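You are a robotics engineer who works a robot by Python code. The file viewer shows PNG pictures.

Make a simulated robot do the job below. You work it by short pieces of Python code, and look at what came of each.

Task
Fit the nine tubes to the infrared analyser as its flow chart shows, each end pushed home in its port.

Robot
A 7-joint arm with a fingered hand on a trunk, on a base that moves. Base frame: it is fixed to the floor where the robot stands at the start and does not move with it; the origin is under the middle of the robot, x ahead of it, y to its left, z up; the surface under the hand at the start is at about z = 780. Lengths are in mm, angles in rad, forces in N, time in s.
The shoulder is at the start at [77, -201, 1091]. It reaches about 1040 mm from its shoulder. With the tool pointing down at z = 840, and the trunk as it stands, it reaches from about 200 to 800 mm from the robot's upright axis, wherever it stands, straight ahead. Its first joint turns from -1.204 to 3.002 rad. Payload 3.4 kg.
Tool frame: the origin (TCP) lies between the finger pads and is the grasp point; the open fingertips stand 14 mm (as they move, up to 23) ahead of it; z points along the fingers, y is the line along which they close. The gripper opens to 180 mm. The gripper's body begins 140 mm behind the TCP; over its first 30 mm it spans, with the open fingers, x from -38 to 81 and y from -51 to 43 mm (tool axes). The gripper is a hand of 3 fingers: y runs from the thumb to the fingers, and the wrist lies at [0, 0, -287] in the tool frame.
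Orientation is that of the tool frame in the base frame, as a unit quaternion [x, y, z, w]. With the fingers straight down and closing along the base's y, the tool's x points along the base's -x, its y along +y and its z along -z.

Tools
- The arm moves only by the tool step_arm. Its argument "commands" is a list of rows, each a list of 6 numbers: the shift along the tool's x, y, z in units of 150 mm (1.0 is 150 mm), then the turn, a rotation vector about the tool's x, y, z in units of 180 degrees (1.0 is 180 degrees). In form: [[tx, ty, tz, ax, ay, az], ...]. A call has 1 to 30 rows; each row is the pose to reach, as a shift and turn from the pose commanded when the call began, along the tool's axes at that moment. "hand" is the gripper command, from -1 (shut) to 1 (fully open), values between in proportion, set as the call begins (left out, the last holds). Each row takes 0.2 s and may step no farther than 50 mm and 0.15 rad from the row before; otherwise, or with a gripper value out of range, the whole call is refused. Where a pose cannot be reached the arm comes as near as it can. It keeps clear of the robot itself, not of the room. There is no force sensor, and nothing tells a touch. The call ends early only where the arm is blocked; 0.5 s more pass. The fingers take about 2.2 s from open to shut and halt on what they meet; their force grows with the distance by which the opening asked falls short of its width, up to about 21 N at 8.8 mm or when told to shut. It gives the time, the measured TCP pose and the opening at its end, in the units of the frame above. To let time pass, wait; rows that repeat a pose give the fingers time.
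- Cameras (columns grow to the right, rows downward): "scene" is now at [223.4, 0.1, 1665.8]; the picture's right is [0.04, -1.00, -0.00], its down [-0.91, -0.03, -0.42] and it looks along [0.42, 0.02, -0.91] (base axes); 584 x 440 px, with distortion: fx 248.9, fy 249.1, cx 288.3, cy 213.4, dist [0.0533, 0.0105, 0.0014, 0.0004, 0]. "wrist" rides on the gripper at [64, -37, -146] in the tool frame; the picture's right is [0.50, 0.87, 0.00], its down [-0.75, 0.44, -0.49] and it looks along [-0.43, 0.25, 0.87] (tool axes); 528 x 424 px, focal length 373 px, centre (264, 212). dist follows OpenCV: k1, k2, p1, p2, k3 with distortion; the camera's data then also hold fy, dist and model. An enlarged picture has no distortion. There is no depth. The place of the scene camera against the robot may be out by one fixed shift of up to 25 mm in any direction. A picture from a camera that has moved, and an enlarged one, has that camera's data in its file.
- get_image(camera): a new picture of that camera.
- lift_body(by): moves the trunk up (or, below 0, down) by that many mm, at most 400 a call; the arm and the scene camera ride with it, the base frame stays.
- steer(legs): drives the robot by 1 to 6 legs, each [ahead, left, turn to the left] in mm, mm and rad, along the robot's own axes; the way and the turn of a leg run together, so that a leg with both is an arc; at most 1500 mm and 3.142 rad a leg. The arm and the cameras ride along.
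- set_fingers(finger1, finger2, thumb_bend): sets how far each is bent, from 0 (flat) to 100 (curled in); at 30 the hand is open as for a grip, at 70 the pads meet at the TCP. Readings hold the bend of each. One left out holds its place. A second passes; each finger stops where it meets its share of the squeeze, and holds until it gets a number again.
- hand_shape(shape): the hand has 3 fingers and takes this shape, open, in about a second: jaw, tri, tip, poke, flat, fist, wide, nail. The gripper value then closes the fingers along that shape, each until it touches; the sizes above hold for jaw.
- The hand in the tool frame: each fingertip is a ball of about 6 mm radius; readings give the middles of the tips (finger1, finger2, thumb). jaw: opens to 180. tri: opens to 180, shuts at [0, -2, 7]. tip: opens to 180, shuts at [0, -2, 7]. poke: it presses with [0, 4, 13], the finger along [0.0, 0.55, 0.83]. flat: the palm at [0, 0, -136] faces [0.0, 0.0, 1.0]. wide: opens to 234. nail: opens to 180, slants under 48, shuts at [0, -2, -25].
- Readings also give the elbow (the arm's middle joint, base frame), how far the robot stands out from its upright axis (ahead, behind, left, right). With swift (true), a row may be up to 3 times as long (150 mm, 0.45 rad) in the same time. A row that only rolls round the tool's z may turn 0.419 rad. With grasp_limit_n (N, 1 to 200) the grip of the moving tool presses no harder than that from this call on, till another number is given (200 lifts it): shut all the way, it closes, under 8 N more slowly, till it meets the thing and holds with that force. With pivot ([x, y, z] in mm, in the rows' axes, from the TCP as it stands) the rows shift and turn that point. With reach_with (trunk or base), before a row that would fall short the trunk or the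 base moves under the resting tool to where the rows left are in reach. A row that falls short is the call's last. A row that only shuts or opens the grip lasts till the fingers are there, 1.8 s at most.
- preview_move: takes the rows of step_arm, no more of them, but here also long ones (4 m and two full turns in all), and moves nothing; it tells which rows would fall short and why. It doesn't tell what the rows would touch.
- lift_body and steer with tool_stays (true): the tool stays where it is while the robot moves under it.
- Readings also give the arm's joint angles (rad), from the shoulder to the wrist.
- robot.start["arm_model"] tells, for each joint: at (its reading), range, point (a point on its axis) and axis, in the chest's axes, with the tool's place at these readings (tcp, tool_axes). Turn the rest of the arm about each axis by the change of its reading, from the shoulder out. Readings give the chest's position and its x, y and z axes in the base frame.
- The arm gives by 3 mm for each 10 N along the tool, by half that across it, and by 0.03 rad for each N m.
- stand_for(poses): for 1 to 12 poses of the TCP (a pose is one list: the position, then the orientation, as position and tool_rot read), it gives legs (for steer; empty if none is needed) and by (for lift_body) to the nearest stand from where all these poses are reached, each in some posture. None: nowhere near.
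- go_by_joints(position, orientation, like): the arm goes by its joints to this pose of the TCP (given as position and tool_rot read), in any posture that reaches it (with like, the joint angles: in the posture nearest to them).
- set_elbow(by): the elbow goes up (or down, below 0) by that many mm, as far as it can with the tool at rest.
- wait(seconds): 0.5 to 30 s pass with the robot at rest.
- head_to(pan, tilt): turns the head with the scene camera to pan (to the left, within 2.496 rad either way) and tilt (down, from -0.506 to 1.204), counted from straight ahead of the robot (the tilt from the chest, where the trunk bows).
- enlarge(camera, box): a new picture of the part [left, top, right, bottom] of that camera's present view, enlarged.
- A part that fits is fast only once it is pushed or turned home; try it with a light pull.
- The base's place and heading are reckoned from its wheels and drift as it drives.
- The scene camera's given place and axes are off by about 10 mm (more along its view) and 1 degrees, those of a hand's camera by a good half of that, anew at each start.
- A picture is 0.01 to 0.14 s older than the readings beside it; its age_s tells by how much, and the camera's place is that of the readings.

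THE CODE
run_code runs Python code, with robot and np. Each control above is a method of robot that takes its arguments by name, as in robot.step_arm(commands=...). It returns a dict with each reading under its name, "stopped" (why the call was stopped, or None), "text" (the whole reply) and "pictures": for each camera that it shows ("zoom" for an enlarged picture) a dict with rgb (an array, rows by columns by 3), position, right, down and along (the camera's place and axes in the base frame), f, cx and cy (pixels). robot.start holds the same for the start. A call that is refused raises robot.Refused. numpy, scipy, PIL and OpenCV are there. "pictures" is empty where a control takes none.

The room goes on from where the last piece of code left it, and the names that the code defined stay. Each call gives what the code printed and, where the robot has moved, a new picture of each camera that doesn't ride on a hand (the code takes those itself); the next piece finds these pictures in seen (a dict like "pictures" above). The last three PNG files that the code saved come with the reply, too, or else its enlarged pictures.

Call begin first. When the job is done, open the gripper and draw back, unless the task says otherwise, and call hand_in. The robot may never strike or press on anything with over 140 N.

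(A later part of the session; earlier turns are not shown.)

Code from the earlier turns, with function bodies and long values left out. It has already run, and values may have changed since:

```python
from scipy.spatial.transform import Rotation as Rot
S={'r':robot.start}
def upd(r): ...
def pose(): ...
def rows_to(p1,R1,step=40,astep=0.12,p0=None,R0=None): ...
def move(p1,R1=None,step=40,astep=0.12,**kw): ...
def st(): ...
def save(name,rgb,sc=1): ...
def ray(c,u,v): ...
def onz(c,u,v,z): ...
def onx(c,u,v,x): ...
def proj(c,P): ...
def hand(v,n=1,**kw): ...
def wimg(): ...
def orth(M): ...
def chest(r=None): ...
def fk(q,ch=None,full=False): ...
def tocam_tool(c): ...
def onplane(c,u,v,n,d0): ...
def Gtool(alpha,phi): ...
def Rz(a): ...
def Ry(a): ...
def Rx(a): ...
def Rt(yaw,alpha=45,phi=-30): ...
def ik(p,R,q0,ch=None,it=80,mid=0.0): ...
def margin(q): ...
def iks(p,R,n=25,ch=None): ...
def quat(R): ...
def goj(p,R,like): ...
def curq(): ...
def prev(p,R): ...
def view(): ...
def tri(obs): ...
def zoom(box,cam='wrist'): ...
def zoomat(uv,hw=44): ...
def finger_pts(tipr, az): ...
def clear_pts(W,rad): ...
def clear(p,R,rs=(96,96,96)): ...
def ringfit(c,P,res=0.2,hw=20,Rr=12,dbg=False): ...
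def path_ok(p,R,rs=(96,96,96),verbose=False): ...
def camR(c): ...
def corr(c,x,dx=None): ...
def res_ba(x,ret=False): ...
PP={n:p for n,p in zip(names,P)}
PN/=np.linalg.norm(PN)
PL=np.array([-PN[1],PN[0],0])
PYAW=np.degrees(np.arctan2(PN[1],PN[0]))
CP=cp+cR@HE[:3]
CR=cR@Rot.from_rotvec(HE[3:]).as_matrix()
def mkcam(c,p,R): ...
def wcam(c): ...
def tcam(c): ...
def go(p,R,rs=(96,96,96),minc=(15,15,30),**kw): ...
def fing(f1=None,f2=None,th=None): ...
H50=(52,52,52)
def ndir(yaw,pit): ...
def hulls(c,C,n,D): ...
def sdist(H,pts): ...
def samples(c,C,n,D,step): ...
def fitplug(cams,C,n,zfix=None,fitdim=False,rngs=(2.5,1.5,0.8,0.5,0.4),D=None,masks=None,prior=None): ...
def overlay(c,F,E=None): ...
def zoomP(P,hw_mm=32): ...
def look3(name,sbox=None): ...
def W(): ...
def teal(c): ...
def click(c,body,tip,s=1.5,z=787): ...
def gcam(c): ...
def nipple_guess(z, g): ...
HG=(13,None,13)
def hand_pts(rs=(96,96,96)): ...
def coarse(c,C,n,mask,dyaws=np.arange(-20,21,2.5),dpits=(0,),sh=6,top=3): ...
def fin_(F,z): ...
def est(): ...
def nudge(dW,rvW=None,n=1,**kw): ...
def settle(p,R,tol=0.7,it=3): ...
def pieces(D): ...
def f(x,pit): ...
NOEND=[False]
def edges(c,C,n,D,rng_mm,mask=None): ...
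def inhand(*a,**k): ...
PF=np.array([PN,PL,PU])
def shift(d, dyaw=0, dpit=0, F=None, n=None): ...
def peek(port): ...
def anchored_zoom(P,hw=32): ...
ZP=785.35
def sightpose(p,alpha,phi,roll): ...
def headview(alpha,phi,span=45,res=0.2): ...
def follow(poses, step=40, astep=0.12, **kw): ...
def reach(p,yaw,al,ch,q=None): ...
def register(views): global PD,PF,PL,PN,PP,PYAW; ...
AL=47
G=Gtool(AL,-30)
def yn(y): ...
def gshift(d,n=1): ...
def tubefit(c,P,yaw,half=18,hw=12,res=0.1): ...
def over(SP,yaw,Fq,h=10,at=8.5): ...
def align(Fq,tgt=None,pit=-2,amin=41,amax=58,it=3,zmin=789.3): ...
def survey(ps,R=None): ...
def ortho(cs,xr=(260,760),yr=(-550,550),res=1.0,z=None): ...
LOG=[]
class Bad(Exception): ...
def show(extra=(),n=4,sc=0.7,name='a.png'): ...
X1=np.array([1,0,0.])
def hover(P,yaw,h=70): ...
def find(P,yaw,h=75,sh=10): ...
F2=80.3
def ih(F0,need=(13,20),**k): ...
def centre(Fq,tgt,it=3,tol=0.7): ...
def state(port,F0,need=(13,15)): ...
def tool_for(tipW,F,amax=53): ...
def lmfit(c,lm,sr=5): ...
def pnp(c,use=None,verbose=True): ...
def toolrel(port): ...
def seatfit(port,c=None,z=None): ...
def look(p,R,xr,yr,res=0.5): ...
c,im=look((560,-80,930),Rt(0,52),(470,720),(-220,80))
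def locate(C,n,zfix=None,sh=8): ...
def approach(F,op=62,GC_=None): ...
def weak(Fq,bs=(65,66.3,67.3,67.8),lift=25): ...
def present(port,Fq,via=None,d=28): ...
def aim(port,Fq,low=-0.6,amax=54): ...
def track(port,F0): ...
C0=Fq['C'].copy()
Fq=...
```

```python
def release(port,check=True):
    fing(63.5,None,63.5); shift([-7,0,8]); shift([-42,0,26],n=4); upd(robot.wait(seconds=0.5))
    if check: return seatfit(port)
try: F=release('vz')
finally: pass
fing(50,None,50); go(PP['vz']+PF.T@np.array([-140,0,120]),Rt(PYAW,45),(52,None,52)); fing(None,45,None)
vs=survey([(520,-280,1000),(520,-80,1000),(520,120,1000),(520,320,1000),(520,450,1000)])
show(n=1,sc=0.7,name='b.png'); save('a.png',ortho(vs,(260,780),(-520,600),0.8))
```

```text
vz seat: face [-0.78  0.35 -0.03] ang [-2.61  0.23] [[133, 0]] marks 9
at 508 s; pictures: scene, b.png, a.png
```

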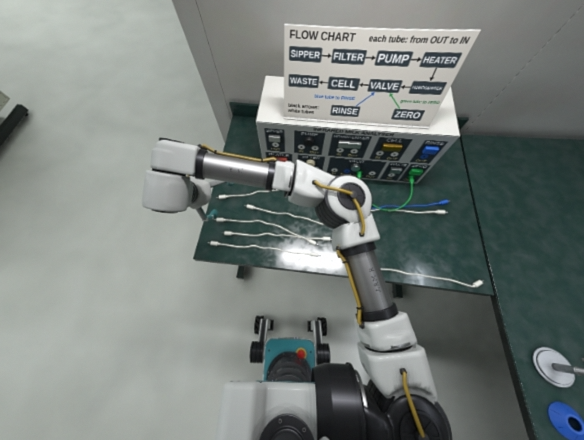

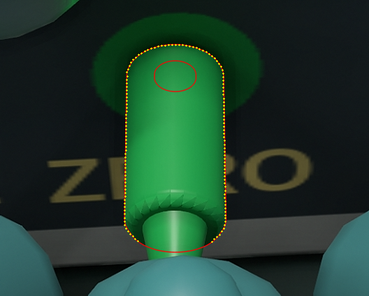

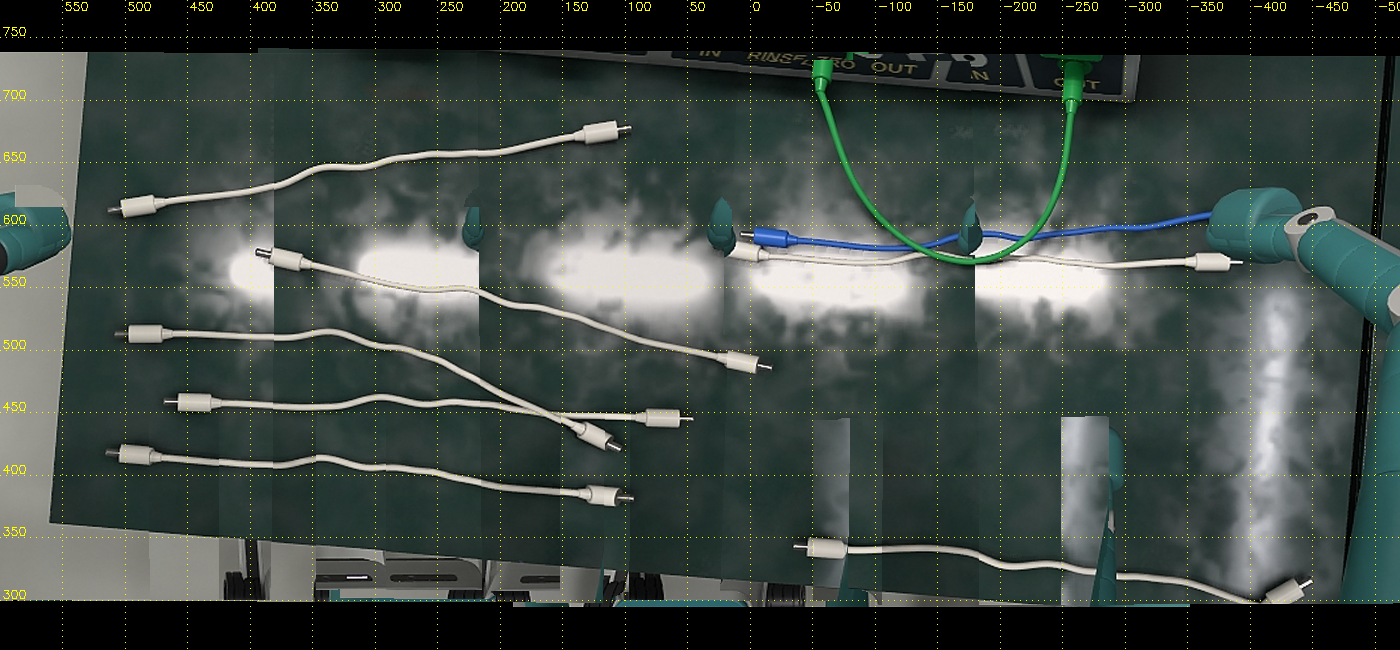

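```python
def regrip(port,al=40):
    RG=Rz(PYAW)@Ry(al-AL); R=RG@G.T; n0=RG.T@PN; tgt=np.array([14.5,0.2,-0.5]); p=PP[port]-13.5*PN-RG@tgt
    go(p+PF.T@np.array([-70,0,60]),R,(52,63,52)); fing(63,F2,63)
    follow([(p+PF.T@np.array([-12,0,14]),R),(p+PF.T@np.array([-2,0,2]),R)],step=12); settle(p+PF.T@np.array([-1,0,1]),R,tol=1)
    F=track(port,dict(C=tgt+[1,0,-1],n=n0))
    for i in range(2):
        d=F['C']-tgt
        if np.abs(d).max()<0.6 or np.abs(d).max()>5: break
        gshift(d); F=track(port,dict(C=tgt,n=F['n']))
    return F
try:
    go((540,100,980),Rt(0,55),(52,63,52))
    Fq=regrip('vz')
    for b in (65,66.3,67.3,68): fing(b,None,b)
    Fq=track('vz',Fq)
    for d in (1.2,1.2,-1.2,-1.2,-1.0,-1.0,-1.0):
        shift([d,0,0]); Fq=track('vz',Fq); print('     ',d,(np.array(S['r']['fingertips'])@G)[[0,2]].ravel())
        if Fq['face'][0]<-2.5: break
finally: show(n=3,sc=0.6)
```

```text
face [-0.32  0.34 -0.47] ang [-2.85  1.5 ] tool [-29.04  -0.98   0.01] C [15.48  1.97 -2.71] [[42, 0]] 3
face [-0.37  0.13 -0.51] ang [-2.94  2.08] tool [-28.2    0.76  -1.32] C [14.73  0.04 -1.47] [[42, 0]] 1
face [-0.39  0.1  -0.45] ang [-2.9   2.01] tool [-27.65   0.87  -1.69] C [14.23 -0.11 -0.96] [[41, 0]] 1
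face [-1.3  -0.05 -0.31] ang [-0.27  2.86] tool [-27.24   0.95  -2.69] C [13.02 -0.96  0.13] [[38, 0]] 3
face [-1.21 -0.04 -0.19] ang [-0.28  3.07] tool [-26.5    1.05  -2.91] C [12.42 -1.04  0.5 ] [[36, 0]] 3
      1.2 [ 8.64 -9.92 -3.43  8.8  10.38 -1.5 ]
face [-0.1   0.27 -0.1 ] ang [-1.32  1.23] tool [-25.4    1.19  -2.39] C [12.4  -0.61  0.51] [[37, 0]] 2
      1.2 [  9.45 -11.07  -0.21   9.77  10.29  -1.42]
face [ 0.05  0.55 -0.52] ang [-2.32 -0.94] tool [-25.32   0.84  -3.4 ] C [12.61  0.24  1.55] [[39, 0]] 2
      -1.2 [ 9.74 -8.72 -0.9   8.57 10.35 -1.45]
face [-0.2   0.59 -0.39] ang [-2.48 -2.03] tool [-26.4    1.33  -3.75] C [13.54 -0.16  2.19] [[40, 0]] 2
      -1.2 [10.49 -9.92 -1.02  8.57 10.35 -1.45]
face [-1.06 -0.05  0.73] ang [-2.44 -2.3 ] tool [-27.77   0.5   -3.12] C [14.11  0.03  2.67] [[43, 0]] 2
      -1.0 [10.49 -9.92 -1.02  8.57 10.35 -1.45]
face [-0.82  0.24  0.36] ang [-2.23 -2.78] tool [-28.81   0.56  -3.95] C [15.45  0.19  3.08] [[47, 0]] 2
      -1.0 [11.59 -9.13 -0.68  8.57 10.35 -1.45]
face [-0.63  0.33  0.17] ang [-2.22 -2.96] tool [-29.61   0.67  -4.27] C [16.46  0.15  3.14] [[48, 0]] 3
      -1.0 [ 12.08 -10.82   0.74   8.57  10.35  -1.45]
at 526 s; pictures: scene, a.png
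```

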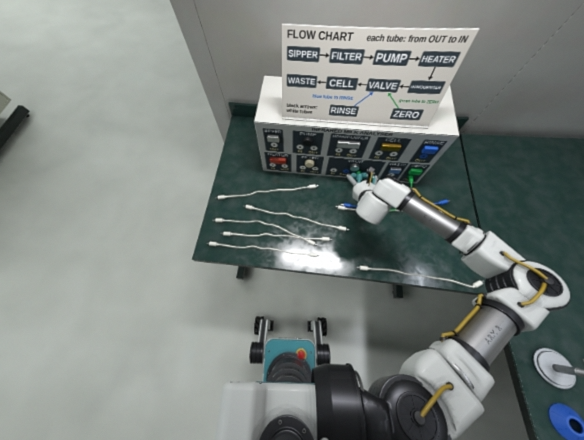

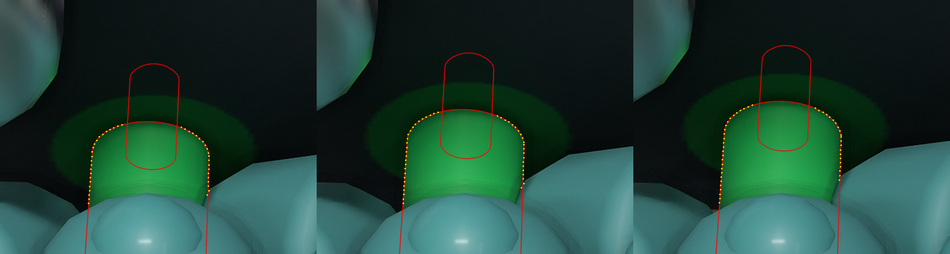

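```python
try:
    for d in ([2,0,1],[2,0,0.7],[1.2,0,0]):
        shift(d); Fq=track('vz',Fq)
    F=release('vz')
finally: show(n=2,sc=0.6)
```

```text
face [-0.46  0.25  0.22] ang [-1.98 -3.17] tool [-28.57   0.9   -3.76] C [15.54 -0.22  2.84] [[45, 0]] 3
face [ 3.33 -0.18  0.21] ang [-2.01 -3.37] tool [-27.18   1.48  -1.52] C [17.66 -1.17  0.34] [[32, 0]] 2
face [ 3.14 -0.81  0.88] ang [-0.14 -3.21] tool [-26.38  -0.04  -0.37] C [16.61 -0.74 -0.02] [[26, 0]] 2
vz seat: face [-1.09  0.2   0.14] ang [-1.42  0.84] [[136, 0]] marks 10
at 533 s; pictures: scene, a.png
```

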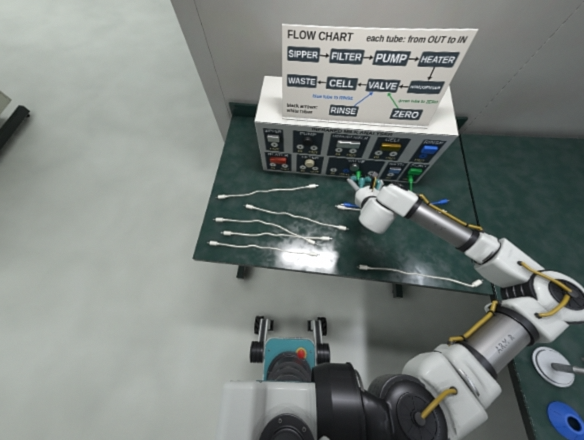

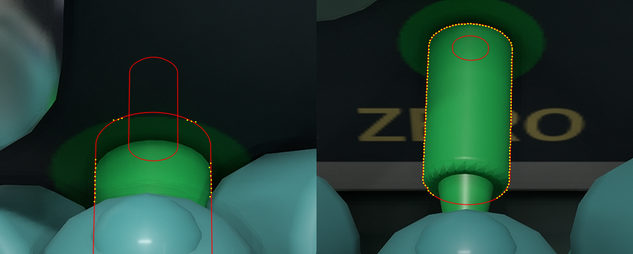

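```python
def track(port,F0,quiet=False):
    z=gcam(zoom([222,102,302,166])); m=teal(z); NOEND[0]=True; best=None
    try:
        c,ob,dx=pnp(W(),verbose=False); R=camR(c)@CR.T; p=c['position']-R@CP; RG=R@G
        hv=proj(z,RG.T@(PP[port]-p))[1]; fv=proj(z,F0['C']+13.05*F0['n']+[0,0,7])[1]; m[:int(np.clip(min(hv-8,fv-25),0,423))]=True
        for s0 in(0,-1.3,-2.6):
            try: F=fitplug([z],F0['C']+s0*F0['n'],F0['n'],rngs=(1.0,0.6,0.35,0.25),masks=[m],prior=lambda C,n:(n-F0['n'])*2)
            except ValueError: continue
            F['score']=F['inl'][0][0]-(100 if (PF@(p+RG@(F['C']+13.05*F['n'])-PP[port]))[0]>1.0 else 0)+s0
            if best is None or F['score']>best['score']: best=F
    finally: NOEND[0]=False
    if best is None: LOG.append(z['rgb']); raise Bad('lost')
    F=fin_(best,z); LOG.append(F['im']); n=RG@F['n']; face=p+RG@(F['C']+13.05*F['n'])
    F.update(p=p,R=R,tipW=face+11.5*n,nW=n,face=PF@(face-PP[port]),rel=PF@(face+11.5*n-PP[port]),ang=np.degrees([np.arctan2(n@PL,n@PN),np.arcsin(n[2])]),tool=PF@(p-PP[port]))
    print('face',F['face'],'ang',F['ang'],'tool',F['tool'],'C',F['C'],F['inl'],len(ob)); return F
def wp(x_,y_,z_,yaw,al=None): return (np.array([x_,y_,z_],float),Rt(yaw,AL if al is None else al))
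def chk(ws,rs=None):
    q=curq(); p0,R0=pose(); out=[]
    for p,R in ws:
        rv=Rot.from_matrix(R0.T@R).as_rotvec()
        for s in(0.33,0.66,1):
            pp=p0+(p-p0)*s; RR=R0@Rot.from_rotvec(rv*s).as_matrix(); q,e=ik(pp,RR,q,it=35,mid=0.25); pts=fk(q,None,True)[2]
            out.append([*clear(pp,RR,rs or HG),min(clear_pts(np.linspace(pts[3],pts[5],5),70)),-e,margin(q)])
        p0,R0=p,R
    m=np.min(out,0); print('chk',m)
    if m[0]<5 or m[2]<15 or m[3]<-3: raise Bad('path')
    return ws
try:
    fing(52,None,52); go(PP['vz']+PF.T@np.array([-130,0,110]),Rt(PYAW,45),(48,None,48)); fing(None,50,None)
    go((540,-330,930),Rt(-50,AL),H50)
    F=find((571,-370),-90); Fq=approach(F); Fq=weak(Fq,lift=15)
    follow(chk([wp(500,-410,812,-100),wp(435,-435,815,-100)]),step=15,astep=0.08); Fq=ih(Fq)
    follow(chk([wp(450,-400,890,-70),wp(520,-280,900,-25)]),step=20,astep=0.08); Fq=ih(Fq)
finally: show([wimg()['rgb']],n=2,sc=0.7)
```

```text
plug [ 570.29 -369.1   782.57] yaw -89.9 pit -4.5 [[114, 33]]
inhand C [15.2  -0.68 -6.26] tip [40.2  -0.84 -6.06] yaw -0.4 pit 0.5 [[34, 42]] tips [ 14.07 -21.14   3.41  13.61  20.61   2.85]
inhand C [15.08  0.13 -5.75] tip [40.08 -0.01 -5.51] yaw -0.3 pit 0.6 [[34, 42]] tips [ 14.07 -21.14   3.41  13.61  20.61   2.85]
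inhand C [14.27 -0.17 -5.49] tip [39.26  0.63 -5.28] yaw 1.8 pit 0.5 [[30, 42]] tips [ 10.5  -11.5   -1.69   9.06  11.73   0.38]
inhand C [14.51 -0.16 -5.83] tip [39.45  0.45 -4.19] yaw 1.4 pit 3.8 [[33, 45]] tips [ 10.5  -11.5   -1.69   9.06  11.73   0.38]
chk [77.24 19.98 67.26 -0.    0.24]
inhand C [14.09 -0.16 -4.88] tip [38.98 -0.03 -2.48] yaw 0.3 pit 5.5 [[34, 43]] tips [ 10.5  -11.5   -1.69   9.06  11.73   0.38]
chk [145.35  52.53 179.54  -0.     0.23]
inhand C [14.9   0.64 -2.15] tip [39.8  -1.5  -2.88] yaw -4.9 pit -1.7 [[24, 14]] tips [ 10.5  -11.5   -1.69   9.06  11.73   0.38]
Traceback (most recent call last):
  File "code85", line 34, in <module>
    follow(chk([wp(450,-400,890,-70),wp(520,-280,900,-25)]),step=20,astep=0.08); Fq=ih(Fq)
                                                                                    ~~^^^^
  File "code68", line 5, in ih
    if F['inl'][0][0]<need[0] or F['inl'][0][1]<need[1]: raise Bad('poor fit')
                                                         ^^^^^^^^^^^^^^^^^^^^^
Bad: poor fit
at 557 s; pictures: scene, a.png
```

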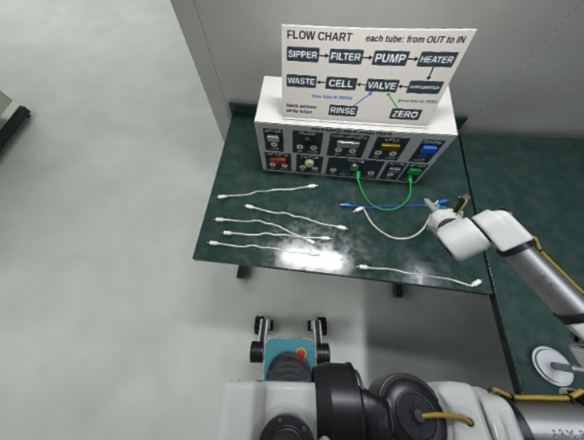

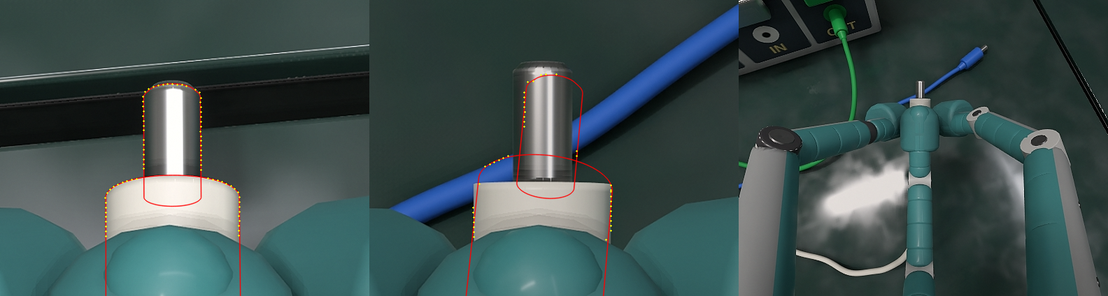

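```python
HBOX=[222,94,302,158]
def _ih(F0,z,wide):
    m=teal(z); best=None; NOEND[0]=True
    try:
        cs=coarse(z,F0['C'],F0['n'],m,dyaws=np.arange(-20,21,4),dpits=(-10,0,10,20,30),sh=6,top=5) if wide else coarse(z,F0['C'],F0['n'],m,dyaws=np.arange(-10,11,2.5),dpits=(0,8),sh=4,top=3)
        for s_,C,n in cs:
            try: F=fitplug([z],C,n,rngs=(1.0,0.6,0.4,0.25),masks=[m])
            except ValueError: continue
            F['score']=F['inl'][0][0]+0.6*F['inl'][0][1]
            if best is None or F['score']>best['score']: best=F
    finally: NOEND[0]=False
    return best
def tips(): return (np.array(S['r']['fingertips'])@G)[[0,2]]
def spacing(): t=tips(); return np.linalg.norm(t[0]-t[1])
def ih(F0,need=(20,20)):
    z=gcam(zoom(HBOX)); F=_ih(F0,z,False)
    if F is None or F['score']<52:
        F2_=_ih(F0,z,True)
        if F is None or (F2_ and F2_['score']>F['score']): F=F2_
    if F is None: LOG.append(z['rgb']); raise Bad('no plug')
    F=fin_(F,z); LOG.append(F['im']); t=tips().mean(0)
    print('ih C',F['C'],'yaw %.1f pit %.1f'%(F['yaw'],F['pit']),F['inl'],'tips mid',t,'sp %.1f'%spacing())
    if F['inl'][0][0]<need[0] or F['inl'][0][1]<need[1]: raise Bad('poor fit')
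    return F
_track=track
import inspect
def track(port,F0):
    z=gcam(zoom(HBOX)); m=teal(z); NOEND[0]=True; best=None
    try:
        c,ob,dx=pnp(W(),verbose=False); R=camR(c)@CR.T; p=c['position']-R@CP; RG=R@G
        hv=proj(z,RG.T@(PP[port]-p))[1]; fv=proj(z,F0['C']+13.05*F0['n']+[0,0,7])[1]; m[:int(np.clip(min(hv-8,fv-25),0,423))]=True
        for s0 in(0,-1.3,-2.6):
            try: F=fitplug([z],F0['C']+s0*F0['n'],F0['n'],rngs=(1.0,0.6,0.35,0.25),masks=[m],prior=lambda C,n:(n-F0['n'])*2)
            except ValueError: continue
            F['score']=F['inl'][0][0]-(100 if (PF@(p+RG@(F['C']+13.05*F['n'])-PP[port]))[0]>1.0 else 0)+s0
            if best is None or F['score']>best['score']: best=F
    finally: NOEND[0]=False
    if best is None: LOG.append(z['rgb']); raise Bad('lost')
    F=fin_(best,z); LOG.append(F['im']); n=RG@F['n']; face=p+RG@(F['C']+13.05*F['n'])
    F.update(p=p,R=R,tipW=face+11.5*n,nW=n,face=PF@(face-PP[port]),rel=PF@(face+11.5*n-PP[port]),ang=np.degrees([np.arctan2(n@PL,n@PN),np.arcsin(n[2])]),tool=PF@(p-PP[port]))
    print('face',F['face'],'ang',F['ang'],'tool',F['tool'],'C',F['C'],F['inl'],len(ob)); return F
GC=np.array([17.5,0.2,-4.8])
def pinch(Fq,sp=21.9,bmax=68.4):
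    for b in(65,66.3,67.3): fing(b,None,b)
    b=67.7
    while True:
        fing(b,None,b); print('  b %.1f sp %.1f'%(b,spacing()),end='')
        if spacing()<sp or b+0.25>bmax: break
        b+=0.25
    print(); return ih(dict(C=Fq['C']-[0.7,0,0],n=Fq['n']))
try:
    Fq=ih(dict(C=np.array([14.5,0,-4]),n=ndir(0,0.4)))
    follow(chk([wp(510,-290,840,-25),wp(515,-290,797,-25)]),step=12); nudge([0,0,-5],n=2); print(est()[0])
    fing(62.5,None,62.5); Fq=ih(dict(C=np.array([14.5,0,-5]),n=X1)); Fq=centre(Fq,GC); Fq=pinch(Fq)
    gshift([0,0,25],n=4); Fq=ih(Fq); gshift([0,0,40],n=4); Fq=ih(Fq)
finally: show([wimg()['rgb']],n=5,sc=0.7)
```

```text
ih C [14.06 -0.13 -3.27] yaw -0.5 pit 22.1 [[37, 51]] tips mid [ 9.78  0.11 -0.66] sp 23.4
chk [149.24   9.96 158.69  -0.     0.42]
[ 515.28 -289.7   791.9 ]
ih C [17.15 -6.7  -5.93] yaw -14.0 pit 11.7 [[13, 18]] tips mid [14.05 -0.37  3.33] sp 41.5
Traceback (most recent call last):
  File "code86", line 55, in <module>
    fing(62.5,None,62.5); Fq=ih(dict(C=np.array([14.5,0,-5]),n=X1)); Fq=centre(Fq,GC); Fq=pinch(Fq)
                             ~~^^^^^^^^^^^^^^^^^^^^^^^^^^^^^^^^^^^^
  File "code86", line 24, in ih
    if F['inl'][0][0]<need[0] or F['inl'][0][1]<need[1]: raise Bad('poor fit')
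                                                         ^^^^^^^^^^^^^^^^^^^^^
Bad: poor fit
at 562 s; pictures: scene, a.png
```

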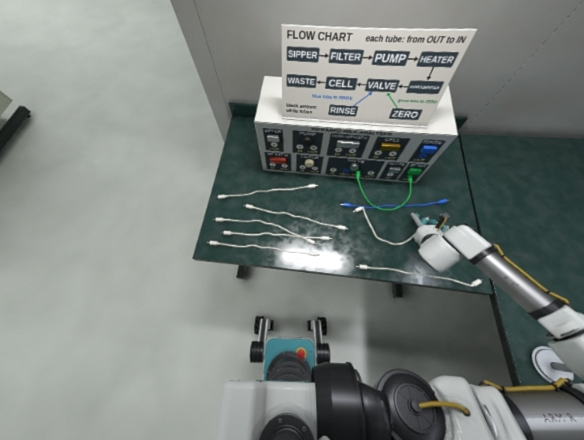

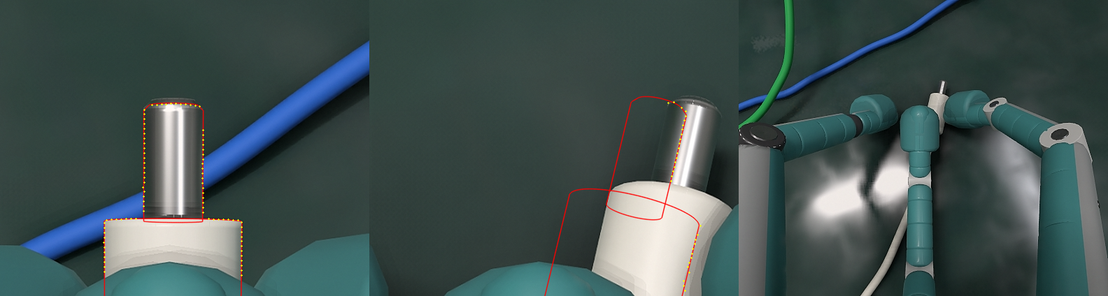

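```python
def plug_in_view(c,near,R=60):
    pass
try:
    pe,Re=est(); Cw=pe+Re@G@np.array([18,-12,-6.]); gshift([0,0,45],n=4); fing(55,None,55); gshift([0,0,25],n=2); fing(None,50,None)
    c=W(); LOG.append(c['rgb']); print(Cw,proj(c,Cw))
    F=locate([Cw[0],Cw[1],ZP],yn(-40),sh=16); LOG.append(F['im'])
finally: show(n=2,sc=0.8)
```

```text
[ 526.28 -308.36  785.97] [279.59 200.76]
Traceback (most recent call last):
  File "code87", line 7, in <module>
    F=locate([Cw[0],Cw[1],ZP],yn(-40),sh=16); LOG.append(F['im'])
  File "code78", line 6, in locate
    F=fitplug([z],C2,n2,zfix=C[2],rngs=(1.2,0.7),masks=[m])
  File "code21", line 73, in fitplug
    s=least_squares(f,np.zeros(9 if fitdim else 5),jac=jac,max_nfev=12); C,n,D=un(s.x)
  File "code21", line 65, in f
    rs=np.concatenate(rs); fs=max(0.08,rg/5)
ValueError: need at least one array to concatenate
at 568 s; pictures: scene, a.png
```

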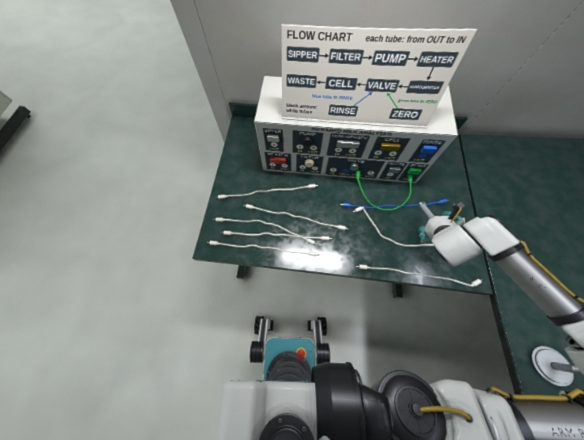

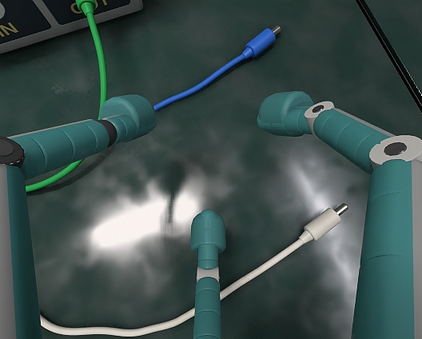

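```python
def pick_px(c,body,tip,s=1.0):
    C,n=click(c,body,tip,s,ZP); y=np.degrees(np.arctan2(n[1],n[0])); print('click',C,y); return C,y
try:
    C,y=pick_px(c,(323,223),(346,204),0.8)
    F=find(C,y); Fq=approach(F); Fq=pinch(Fq)
    gshift([0,0,25],n=4); Fq=ih(Fq); gshift([0,0,45],n=4); Fq=ih(Fq)
finally: show([wimg()['rgb']],n=2,sc=0.7)
```

```text
click [ 446.23 -357.54  785.35] -78.02331249111226
Traceback (most recent call last):
  File "code67", line 16, in find
    p,R=hover(P,yaw,h); go(p,R,(52,63,52),minc=(8,5,20)); F=locate([P[0],P[1],ZP],yn(yaw),sh=sh); LOG.append(F['im'])
                                                            ~~~~~~^^^^^^^^^^^^^^^^^^^^^^^^^^^^^^
  File "code78", line 6, in locate
    F=fitplug([z],C2,n2,zfix=C[2],rngs=(1.2,0.7),masks=[m])
  File "code21", line 73, in fitplug
    s=least_squares(f,np.zeros(9 if fitdim else 5),jac=jac,max_nfev=12); C,n,D=un(s.x)
  File "code21", line 65, in f
    rs=np.concatenate(rs); fs=max(0.08,rg/5)
ValueError: need at least one array to concatenate
at 574 s; pictures: scene, a.png
```

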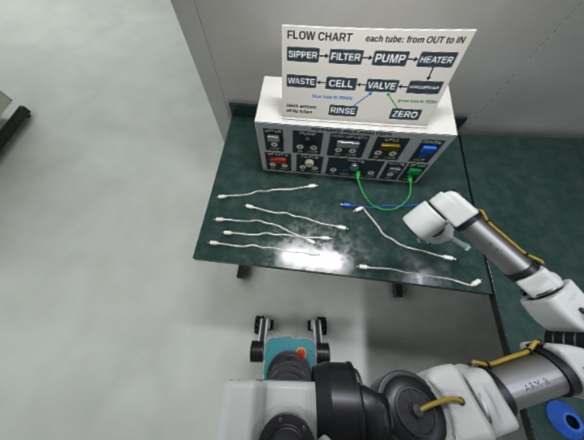

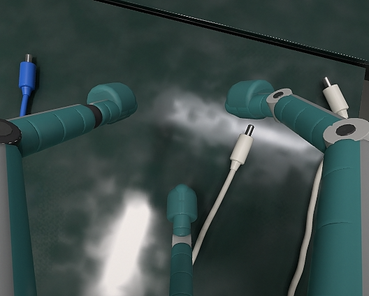

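```python
def find(P,yaw,h=75,sh=45,dy=45,maxit=3):
    for it in range(maxit):
        p,R=hover(P,yaw,h); go(p,R,(52,63,52),minc=(8,5,20)); c=W(); m=teal(c)
        cs=coarse(c,np.array([P[0],P[1],ZP]),yn(yaw),m,dyaws=np.arange(-dy,dy+1,5),sh=sh,top=1)
        C=onz(c,*proj(c,cs[0][1]),ZP); y=np.degrees(np.arctan2(cs[0][2][1],cs[0][2][0]))
        if np.hypot(C[0]-P[0],C[1]-P[1])<15 and abs((y-yaw+180)%360-180)<16: break
        print('re-aim',C,y); yaw=yaw+(y-yaw+180)%360-180; P=C; sh=20; dy=20
    try: F=locate(C,yn(y),sh=5)
    except ValueError: LOG.append(c['rgb']); raise Bad('none')
    LOG.append(F['im'])
    if F['inl'][0][0]<60: raise Bad('poor table fit')
    return F
try:
    upd(robot.wait(seconds=6)); c=W()
    C,y=pick_px(c,(241,151),(251,126),0.7)
    F=find(C,y); Fq=approach(F); Fq=pinch(Fq)
    gshift([0,0,25],n=4); Fq=ih(Fq); gshift([0,0,45],n=4); Fq=ih(Fq)
finally: show([wimg()['rgb']],n=2,sc=0.7)
```

```text
click [ 389.21 -356.23  785.35] -101.96802079522813
re-aim [ 346.97 -341.76  785.35] -111.96802079522814
plug [ 343.85 -339.06  784.08] yaw -115.1 pit -2.9 [[118, 36]]
ih C [ 20.23  -0.99 -10.36] yaw 0.2 pit 1.0 [[46, 42]] tips mid [13.42  0.1   2.8 ] sp 42.4
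ih C [16.83  0.72 -4.01] yaw 0.2 pit 1.1 [[45, 42]] tips mid [13.42  0.1   2.8 ] sp 42.4
ih C [17.7  -0.94 -5.45] yaw 0.2 pit 1.1 [[46, 41]] tips mid [13.42  0.1   2.8 ] sp 42.4
ih C [18.08  0.11 -4.52] yaw 0.2 pit 1.3 [[48, 42]] tips mid [13.42  0.1   2.8 ] sp 42.4
  b 67.7 sp 27.0  b 68.0 sp 25.4  b 68.2 sp 22.2
ih C [18.91 -2.91 -2.61] yaw -7.0 pit 8.4 [[52, 45]] tips mid [11.8   3.5  -1.31] sp 22.2
ih C [32.19  0.21 -6.46] yaw 13.7 pit 52.1 [[47, 12]] tips mid [13.99 -0.51  0.81] sp 20.2
Traceback (most recent call last):
  File "code89", line 18, in <module>
    gshift([0,0,25],n=4); Fq=ih(Fq); gshift([0,0,45],n=4); Fq=ih(Fq)
                             ~~^^^^
  File "code86", line 24, in ih
    if F['inl'][0][0]<need[0] or F['inl'][0][1]<need[1]: raise Bad('poor fit')
                                                         ^^^^^^^^^^^^^^^^^^^^^
Bad: poor fit
at 607 s; pictures: scene, a.png
```

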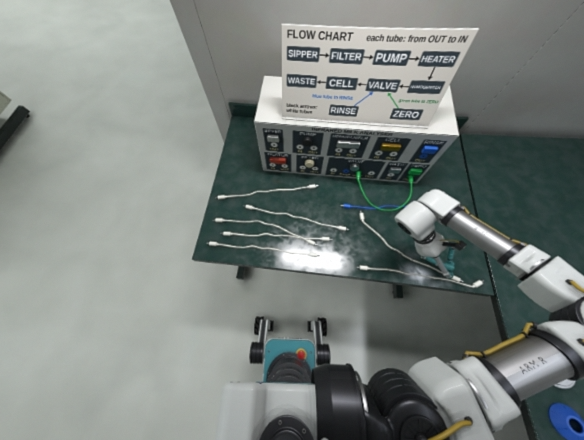

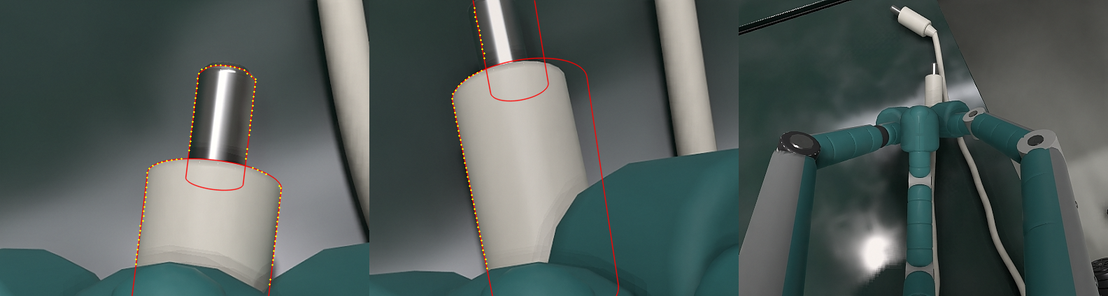

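```python
GC=np.array([17,0.2,-5.7])
gshift([0,0,-15],n=3); fing(63,None,63); gshift([-5,0,50],n=4); fing(52,None,52); gshift([0,0,40],n=3); fing(None,50,None); upd(robot.wait(seconds=5))
c,im=look((380,-330,900),Rt(-100,55),(250,480),(-500,-200),0.45); save('a.png',im)
```

```text
at 620 s; pictures: scene, a.png
```

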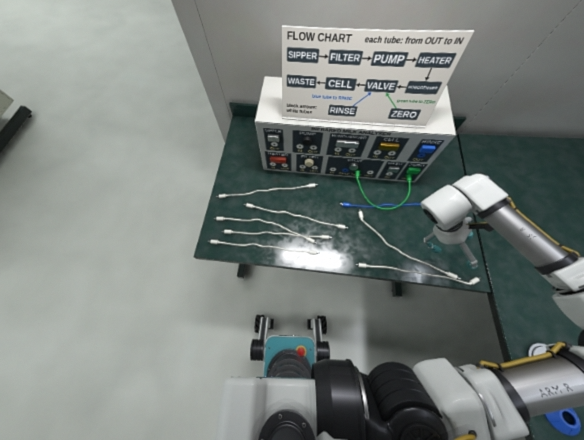

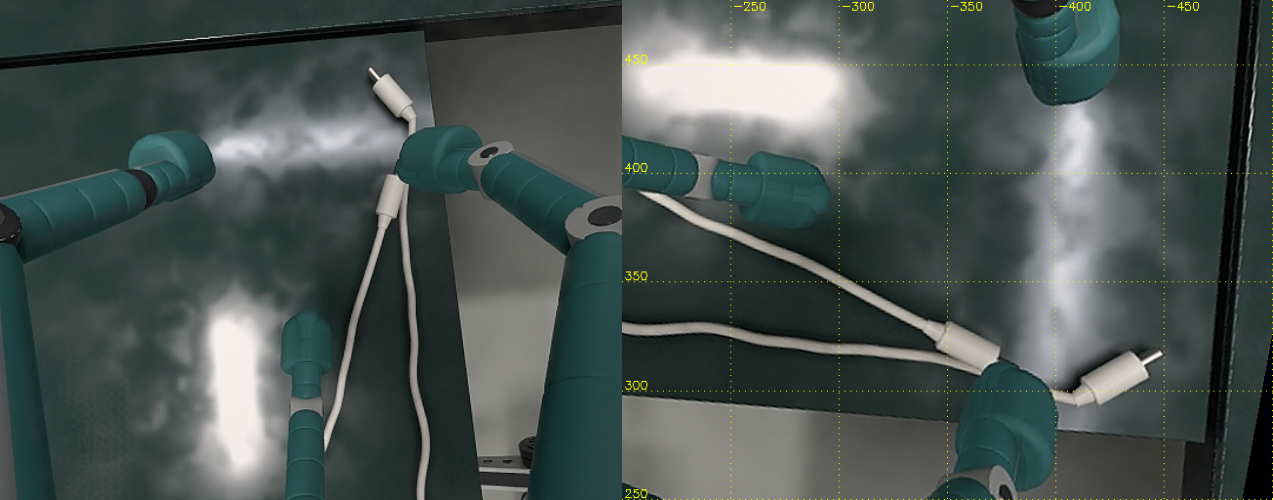

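```python
go((450,-200,950),Rt(-40,55),H50)
c,im=look((520,-90,920),Rt(10,52),(450,680),(-200,60),0.45); save('a.png',im)
```

```text
at 624 s; pictures: scene, a.png
```

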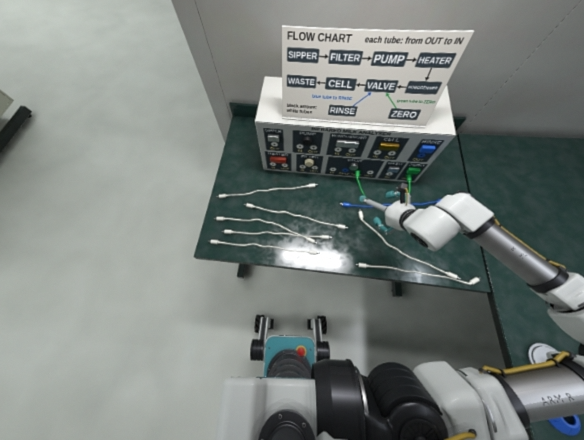

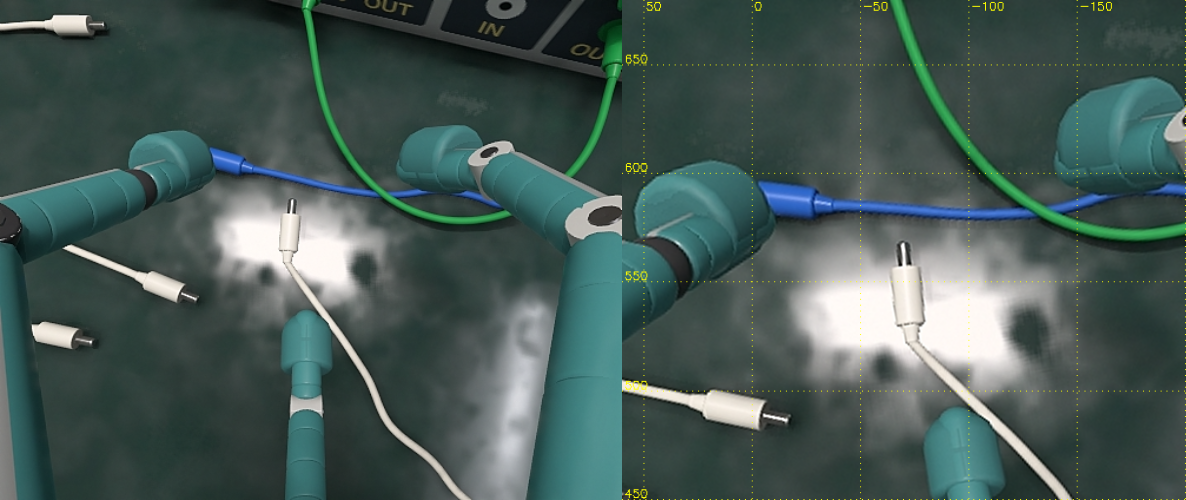

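```python
def pinch(Fq,sp=22.6,bmax=68.0):
    for b in(65,66.3,67.2): fing(b,None,b)
    b=67.5
    while True:
        fing(b,None,b); print('  b %.2f sp %.1f'%(b,spacing()),end='')
        if spacing()<sp or b+0.25>bmax: break
        b+=0.25
    print(); return ih(dict(C=Fq['C']-[0.7,0,0],n=Fq['n']))
def state(port,F0,need=(18,12)):
    F=ih(F0,need=need); c,ob,dx=pnp(W(),verbose=False); R=camR(c)@CR.T; p=c['position']-R@CP
    RG=R@G; tip=p+RG@(F['C']+24.6*F['n']); n=RG@F['n']
    F.update(p=p,R=R,tipW=tip,nW=n,rel=PF@(tip-PP[port]),ang=np.degrees([np.arctan2(n@PL,n@PN),np.arcsin(n[2])]),c=c,nob=len(ob))
    print('   tip rel',F['rel'],'ang',F['ang'],'marks',len(ob),dx[:3]); return F
try:
    F=find((545,-72),4,sh=15,dy=15); Fq=approach(F); Fq=pinch(Fq)
    gshift([0,0,12],n=3); Fq=ih(Fq); gshift([0,0,30],n=4); Fq=ih(Fq)
    Fq=present('win',Fq); Fq=aim('win',Fq)
finally: show([wimg()['rgb']],n=2,sc=0.8)
```

```text
plug [543.94 -71.12 780.33] yaw 5.3 pit 1.9 [[118, 41]]
ih C [17.36  0.24 -8.33] yaw 0.1 pit 0.0 [[40, 25]] tips mid [14.03 -0.35  2.69] sp 41.0
ih C [17.38 -0.36 -5.16] yaw 0.1 pit -0.2 [[45, 22]] tips mid [14.03 -0.35  2.69] sp 41.0
  b 67.50 sp 23.6  b 67.75 sp 23.4  b 68.00 sp 20.7
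ih C [16.64 -0.73 -6.45] yaw -0.0 pit 0.2 [[41, 23]] tips mid [ 9.   -1.36 -2.68] sp 20.7
ih C [15.15 -0.98 -8.21] yaw -9.7 pit -2.5 [[33, 39]] tips mid [ 8.26 -0.3  -3.1 ] sp 22.5
ih C [14.85 -0.98 -7.69] yaw -9.5 pit -2.6 [[33, 40]] tips mid [ 8.26 -0.3  -3.1 ] sp 22.5
[ 68.84  46.61 188.09   0.     0.4 ]
ih C [14.49 -0.9  -7.45] yaw -10.6 pit -3.4 [[31, 40]] tips mid [ 8.42  0.47 -2.88] sp 20.9
   tip rel [-26.81   1.82   0.59] ang [-0.63 -0.68] marks 6 [ 0.34 -0.67  0.16]
ih C [14.42 -0.89 -7.42] yaw -10.7 pit -3.4 [[30, 38]] tips mid [ 8.42  0.47 -2.88] sp 20.9
   tip rel [-11.46  -1.24  -1.67] ang [-0.3  -0.29] marks 4 [ 0.53 -0.05  0.24]
ih C [14.57 -0.89 -7.77] yaw -10.7 pit -3.4 [[30, 34]] tips mid [ 8.42  0.47 -2.88] sp 20.9
   tip rel [-4.36  0.39 -1.68] ang [-0.35 -0.25] marks 3 [ 0.27 -0.33  0.25]
ih C [14.55 -0.87 -7.8 ] yaw -10.9 pit -2.5 [[30, 38]] tips mid [ 8.42  0.47 -2.88] sp 20.9
   tip rel [-3.29 -0.02  0.16] ang [-0.47  0.62] marks 3 [-0.55 -0.26  0.82]
ih C [14.54 -0.89 -7.73] yaw -10.8 pit -2.8 [[30, 35]] tips mid [ 8.42  0.47 -2.88] sp 20.9
   tip rel [-3.21 -0.3  -0.06] ang [-0.48  0.31] marks 3 [-0.53 -0.35  0.86]
at 646 s; pictures: scene, a.png
```

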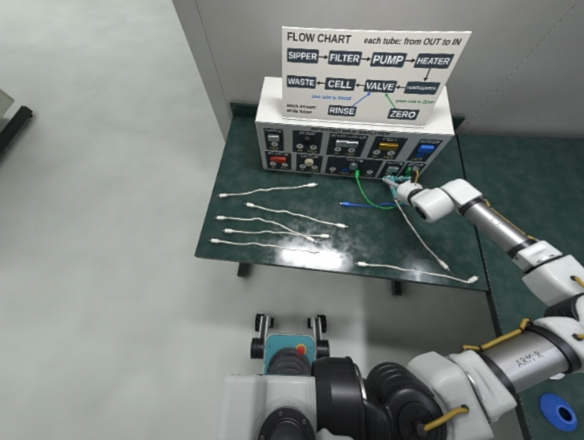

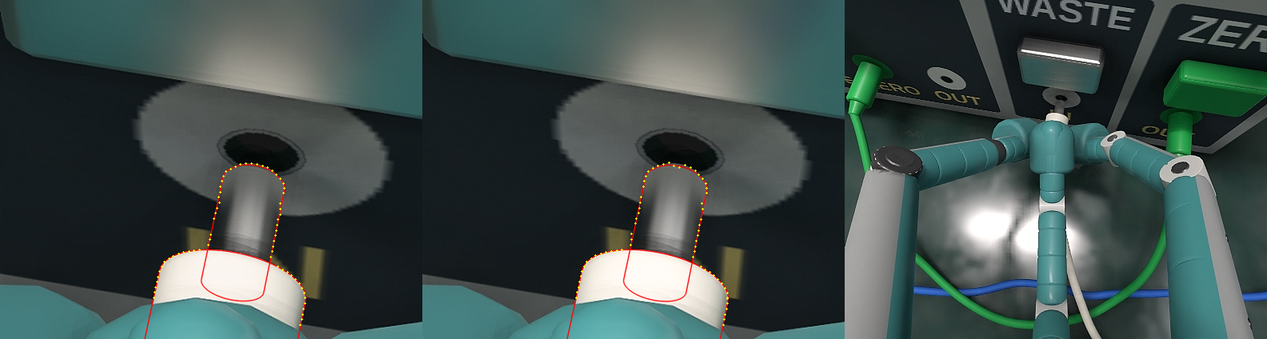

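```python
BLK={'sip','hin','hout','cin','cout','rinse','hein','heout','win','zout'}
def hidden(port,F,adv):
    if port not in BLK: return False
    RG=F['R']@G; z=F['z']; e=RG.T@(PP[port]+PF.T@np.array([-13.5-adv,0,28.5])-F['p']); f=F['C']+13.05*F['n']+[0,0,7]
    return proj(z,e)[1]>proj(z,f)[1]-4
def insert(port,Fq,over=1.8):
    C0=Fq['C'].copy(); face=Fq['rel'][0]-11.55
    step=min(3.0,max(1.0,-11.6-face))
    for i in range(12):
        if hidden(port,Fq,step): break
        lat=0 if i==0 else np.clip(-0.3*(Fq['rel'][1]) if face<-10 else 0,-0.4,0.4)
        shift([step,lat,0]); F=track(port,Fq)
        if F['inl'][0][0]<18: print('weak track'); face+=step; break
        Fq=F; face=F['face'][0]; slip=C0[0]-F['C'][0]
        if slip>1.3 and face<-2.0: raise Bad('resistance at %.1f'%face)
        if face>-0.9: break
        step=1.7
    rem=-face+over; print('remaining',rem); t0=toolrel(port)
    shift([rem,0,0],n=int(np.ceil(rem/1.2))); t1=toolrel(port); LOG.append(zoom(HBOX)['rgb'])
    return Fq
try:
    Fq=insert('win',Fq); F=release('win')
finally: show([wimg()['rgb']],n=5,sc=0.7)
```

```text
face [-11.88  -0.09  -0.43] ang [-0.61  0.09] tool [-39.6   -1.68   5.9 ] C [14.37 -0.9  -7.16] [[30, 41]] 2
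face [-10.37  -0.04  -0.41] ang [-0.61  2.23] tool [-38.21  -1.69   5.24] C [14.52 -0.86 -6.97] [[32, 27]] 2
face [-9.09 -0.11 -0.2 ] ang [-0.27  2.42] tool [-37.   -1.9   5.7] C [14.58 -0.82 -7.27] [[32, 22]] 2
face [-6.92 -0.25  0.03] ang [-0.16  3.12] tool [-34.73  -2.08   5.41] C [14.52 -0.8  -6.91] [[32, 13]] 2
face [-5.23 -0.4   0.73] ang [-0.47  1.69] tool [-33.07  -2.13   6.9 ] C [14.5  -0.83 -7.38] [[30, 6]] 2
face [-3.92  0.29 -0.21] ang [-1.13  1.91] tool [-31.71  -1.13   5.63] C [14.45 -0.95 -7.08] [[32, 5]] 2
face [-1.6   0.02  0.07] ang [-0.95  1.2 ] tool [-29.51  -1.5    6.63] C [14.55 -0.92 -7.63] [[30, 0]] 3
remaining 3.4015082671836936
   tool [-29.51  -1.5    6.64] tips [ 6.77 -9.7  -4.63 10.08 10.63 -1.13] 3
   tool [-27.38  -1.66   7.03] tips [ 6.09 -9.75 -5.81 10.08 10.63 -1.13] 3
win seat: face [-0.44 -0.    0.09] ang [-0.04  0.3 ] [[138, 0]] marks 3
at 656 s; pictures: scene, a.png
```

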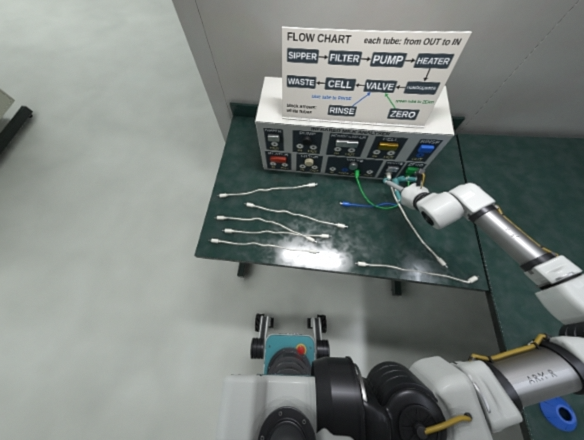

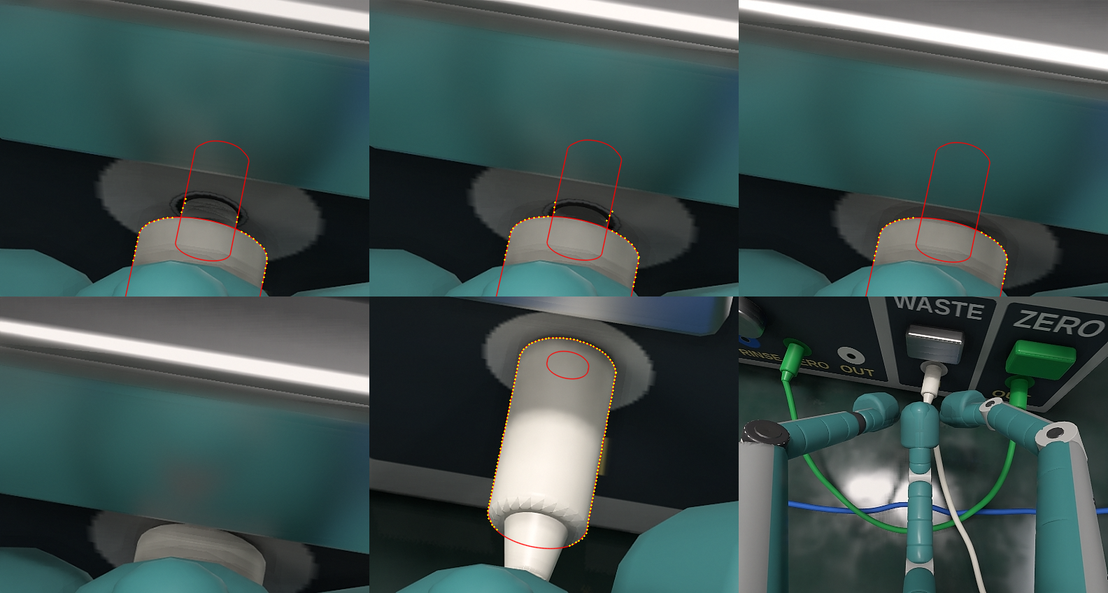

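```python
def inspect_port(port,dyaw=0,al=35,d=(-95,0,45),rs=(30,None,30)):
    R=Rt(PYAW+dyaw,al); p=PP[port]+PF.T@Rz(dyaw)@np.array(d,float)
    go(p,R,rs); upd(robot.wait(seconds=0.5)); return seatfit(port)
fing(58,None,58)
for n in('zout','win','vz'): inspect_port(n,d=(-80,0,50))
show(n=3,sc=0.8)
```

```text
zout seat: face [-0.45  0.   -0.  ] ang [-0.08 -0.03] [[99, 0]] marks 4
win seat: face [-0.38  0.06 -0.07] ang [-0.07 -0.2 ] [[109, 0]] marks 2
vz seat: face [-1.25  0.27  0.04] ang [-1.25  0.26] [[89, 0]] marks 2
at 662 s; pictures: scene, a.png
```

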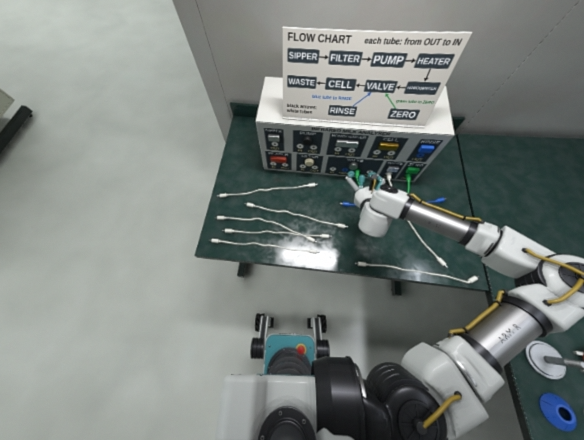

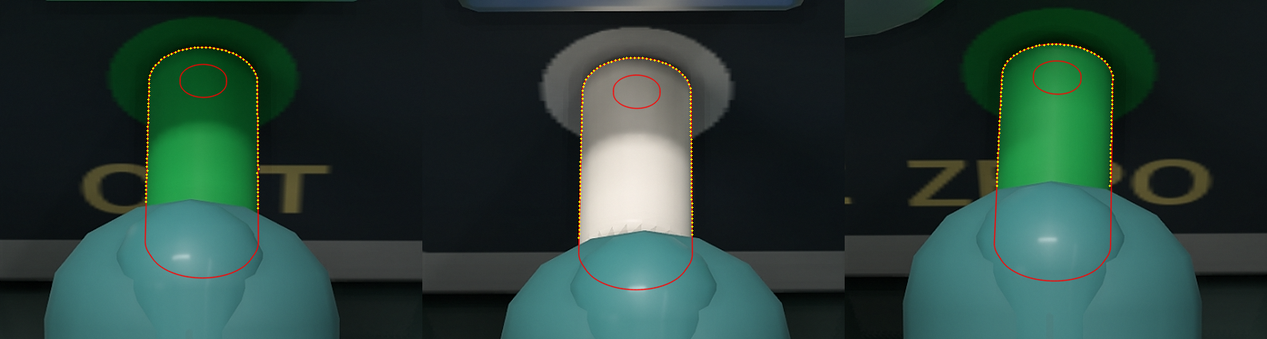

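```python
def regrip(port,al=38):
    RG=Rz(PYAW)@Ry(al-AL); R=RG@G.T; n0=RG.T@PN; tgt=np.array([15.5,0.2,-2.2]); p=PP[port]-13.8*PN-RG@tgt
    go(p+PF.T@np.array([-50,0,45]),R,(24,None,24)); fing(63,F2,63)
    follow([(p+PF.T@np.array([-12,0,14]),R),(p+PF.T@np.array([-2,0,2]),R)],step=12); settle(p+PF.T@np.array([-1,0,1]),R,tol=1)
    F=track(port,dict(C=tgt+[1,0,-1],n=n0))
    for i in range(3):
        d=F['C']-tgt
        if np.abs(d).max()<0.6 or np.abs(d).max()>5: break
        gshift(d*0.85); F=track(port,dict(C=tgt,n=F['n']))
    return F
try:
    Fq=regrip('vz')
    for b in (65,66.3,67.2,67.7): fing(b,None,b)
    Fq=track('vz',Fq); C0=Fq['C'].copy()
    for i in range(5):
        shift([-1.5,0,0]); Fq=track('vz',dict(C=Fq['C']+[0.8,0,0],n=Fq['n'])); print('     ',tips().ravel())
        if Fq['C'][0]-C0[0]>4: break
finally: show(n=3,sc=0.6)
```

```text
face [-0.36  0.13 -0.86] ang [-1.91  2.29] tool [-30.33  -0.3    0.68] C [16.39  0.78 -4.78] [[41, 0]] 1
face [-0.02  0.65 -1.39] ang [-2.06  2.93] tool [-29.08   0.08  -1.6 ] C [15.76  0.97 -3.05] [[42, 0]] 1
face [-0.38  0.27 -0.76] ang [-2.07  3.08] tool [-28.63   1.07  -1.56] C [15.04 -0.4  -2.37] [[39, 0]] 1
face [-0.95 -0.12 -0.36] ang [-1.72  3.55] tool [-29.19   0.5   -1.55] C [15.08 -0.3  -2.08] [[42, 0]] 2
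face [-1.38 -0.18 -0.18] ang [-1.84  3.59] tool [-30.46   0.5   -1.6 ] C [15.95 -0.32 -2.02] [[46, 0]] 2
      [ 10.03 -11.21  -0.77   9.36  11.64  -0.02]
face [-3.73  0.34 -0.92] ang [-1.58  4.1 ] tool [-32.49   0.83  -2.16] C [15.6  -0.23 -2.23] [[43, 4]] 4
      [ 10.03 -11.21  -0.77   9.67  12.11  -0.96]
face [-4.53  0.36 -0.7 ] ang [-1.21  3.42] tool [-33.35   0.73  -1.56] C [15.6  -0.18 -2.45] [[44, 7]] 4
      [ 10.03 -11.21  -0.77   9.67  12.11  -0.96]
face [-6.42  0.13 -0.68] ang [-1.2   3.39] tool [-35.2    0.47  -1.63] C [15.58 -0.15 -2.36] [[43, 9]] 4
      [ 10.03 -11.21  -0.77   9.67  12.11  -0.96]
face [-7.4   0.11 -0.7 ] ang [-1.03  3.44] tool [-36.17   0.38  -1.72] C [15.57 -0.13 -2.34] [[42, 13]] 4
      [ 10.03 -11.21  -0.77   9.67  12.11  -0.96]
at 675 s; pictures: scene, a.png
```

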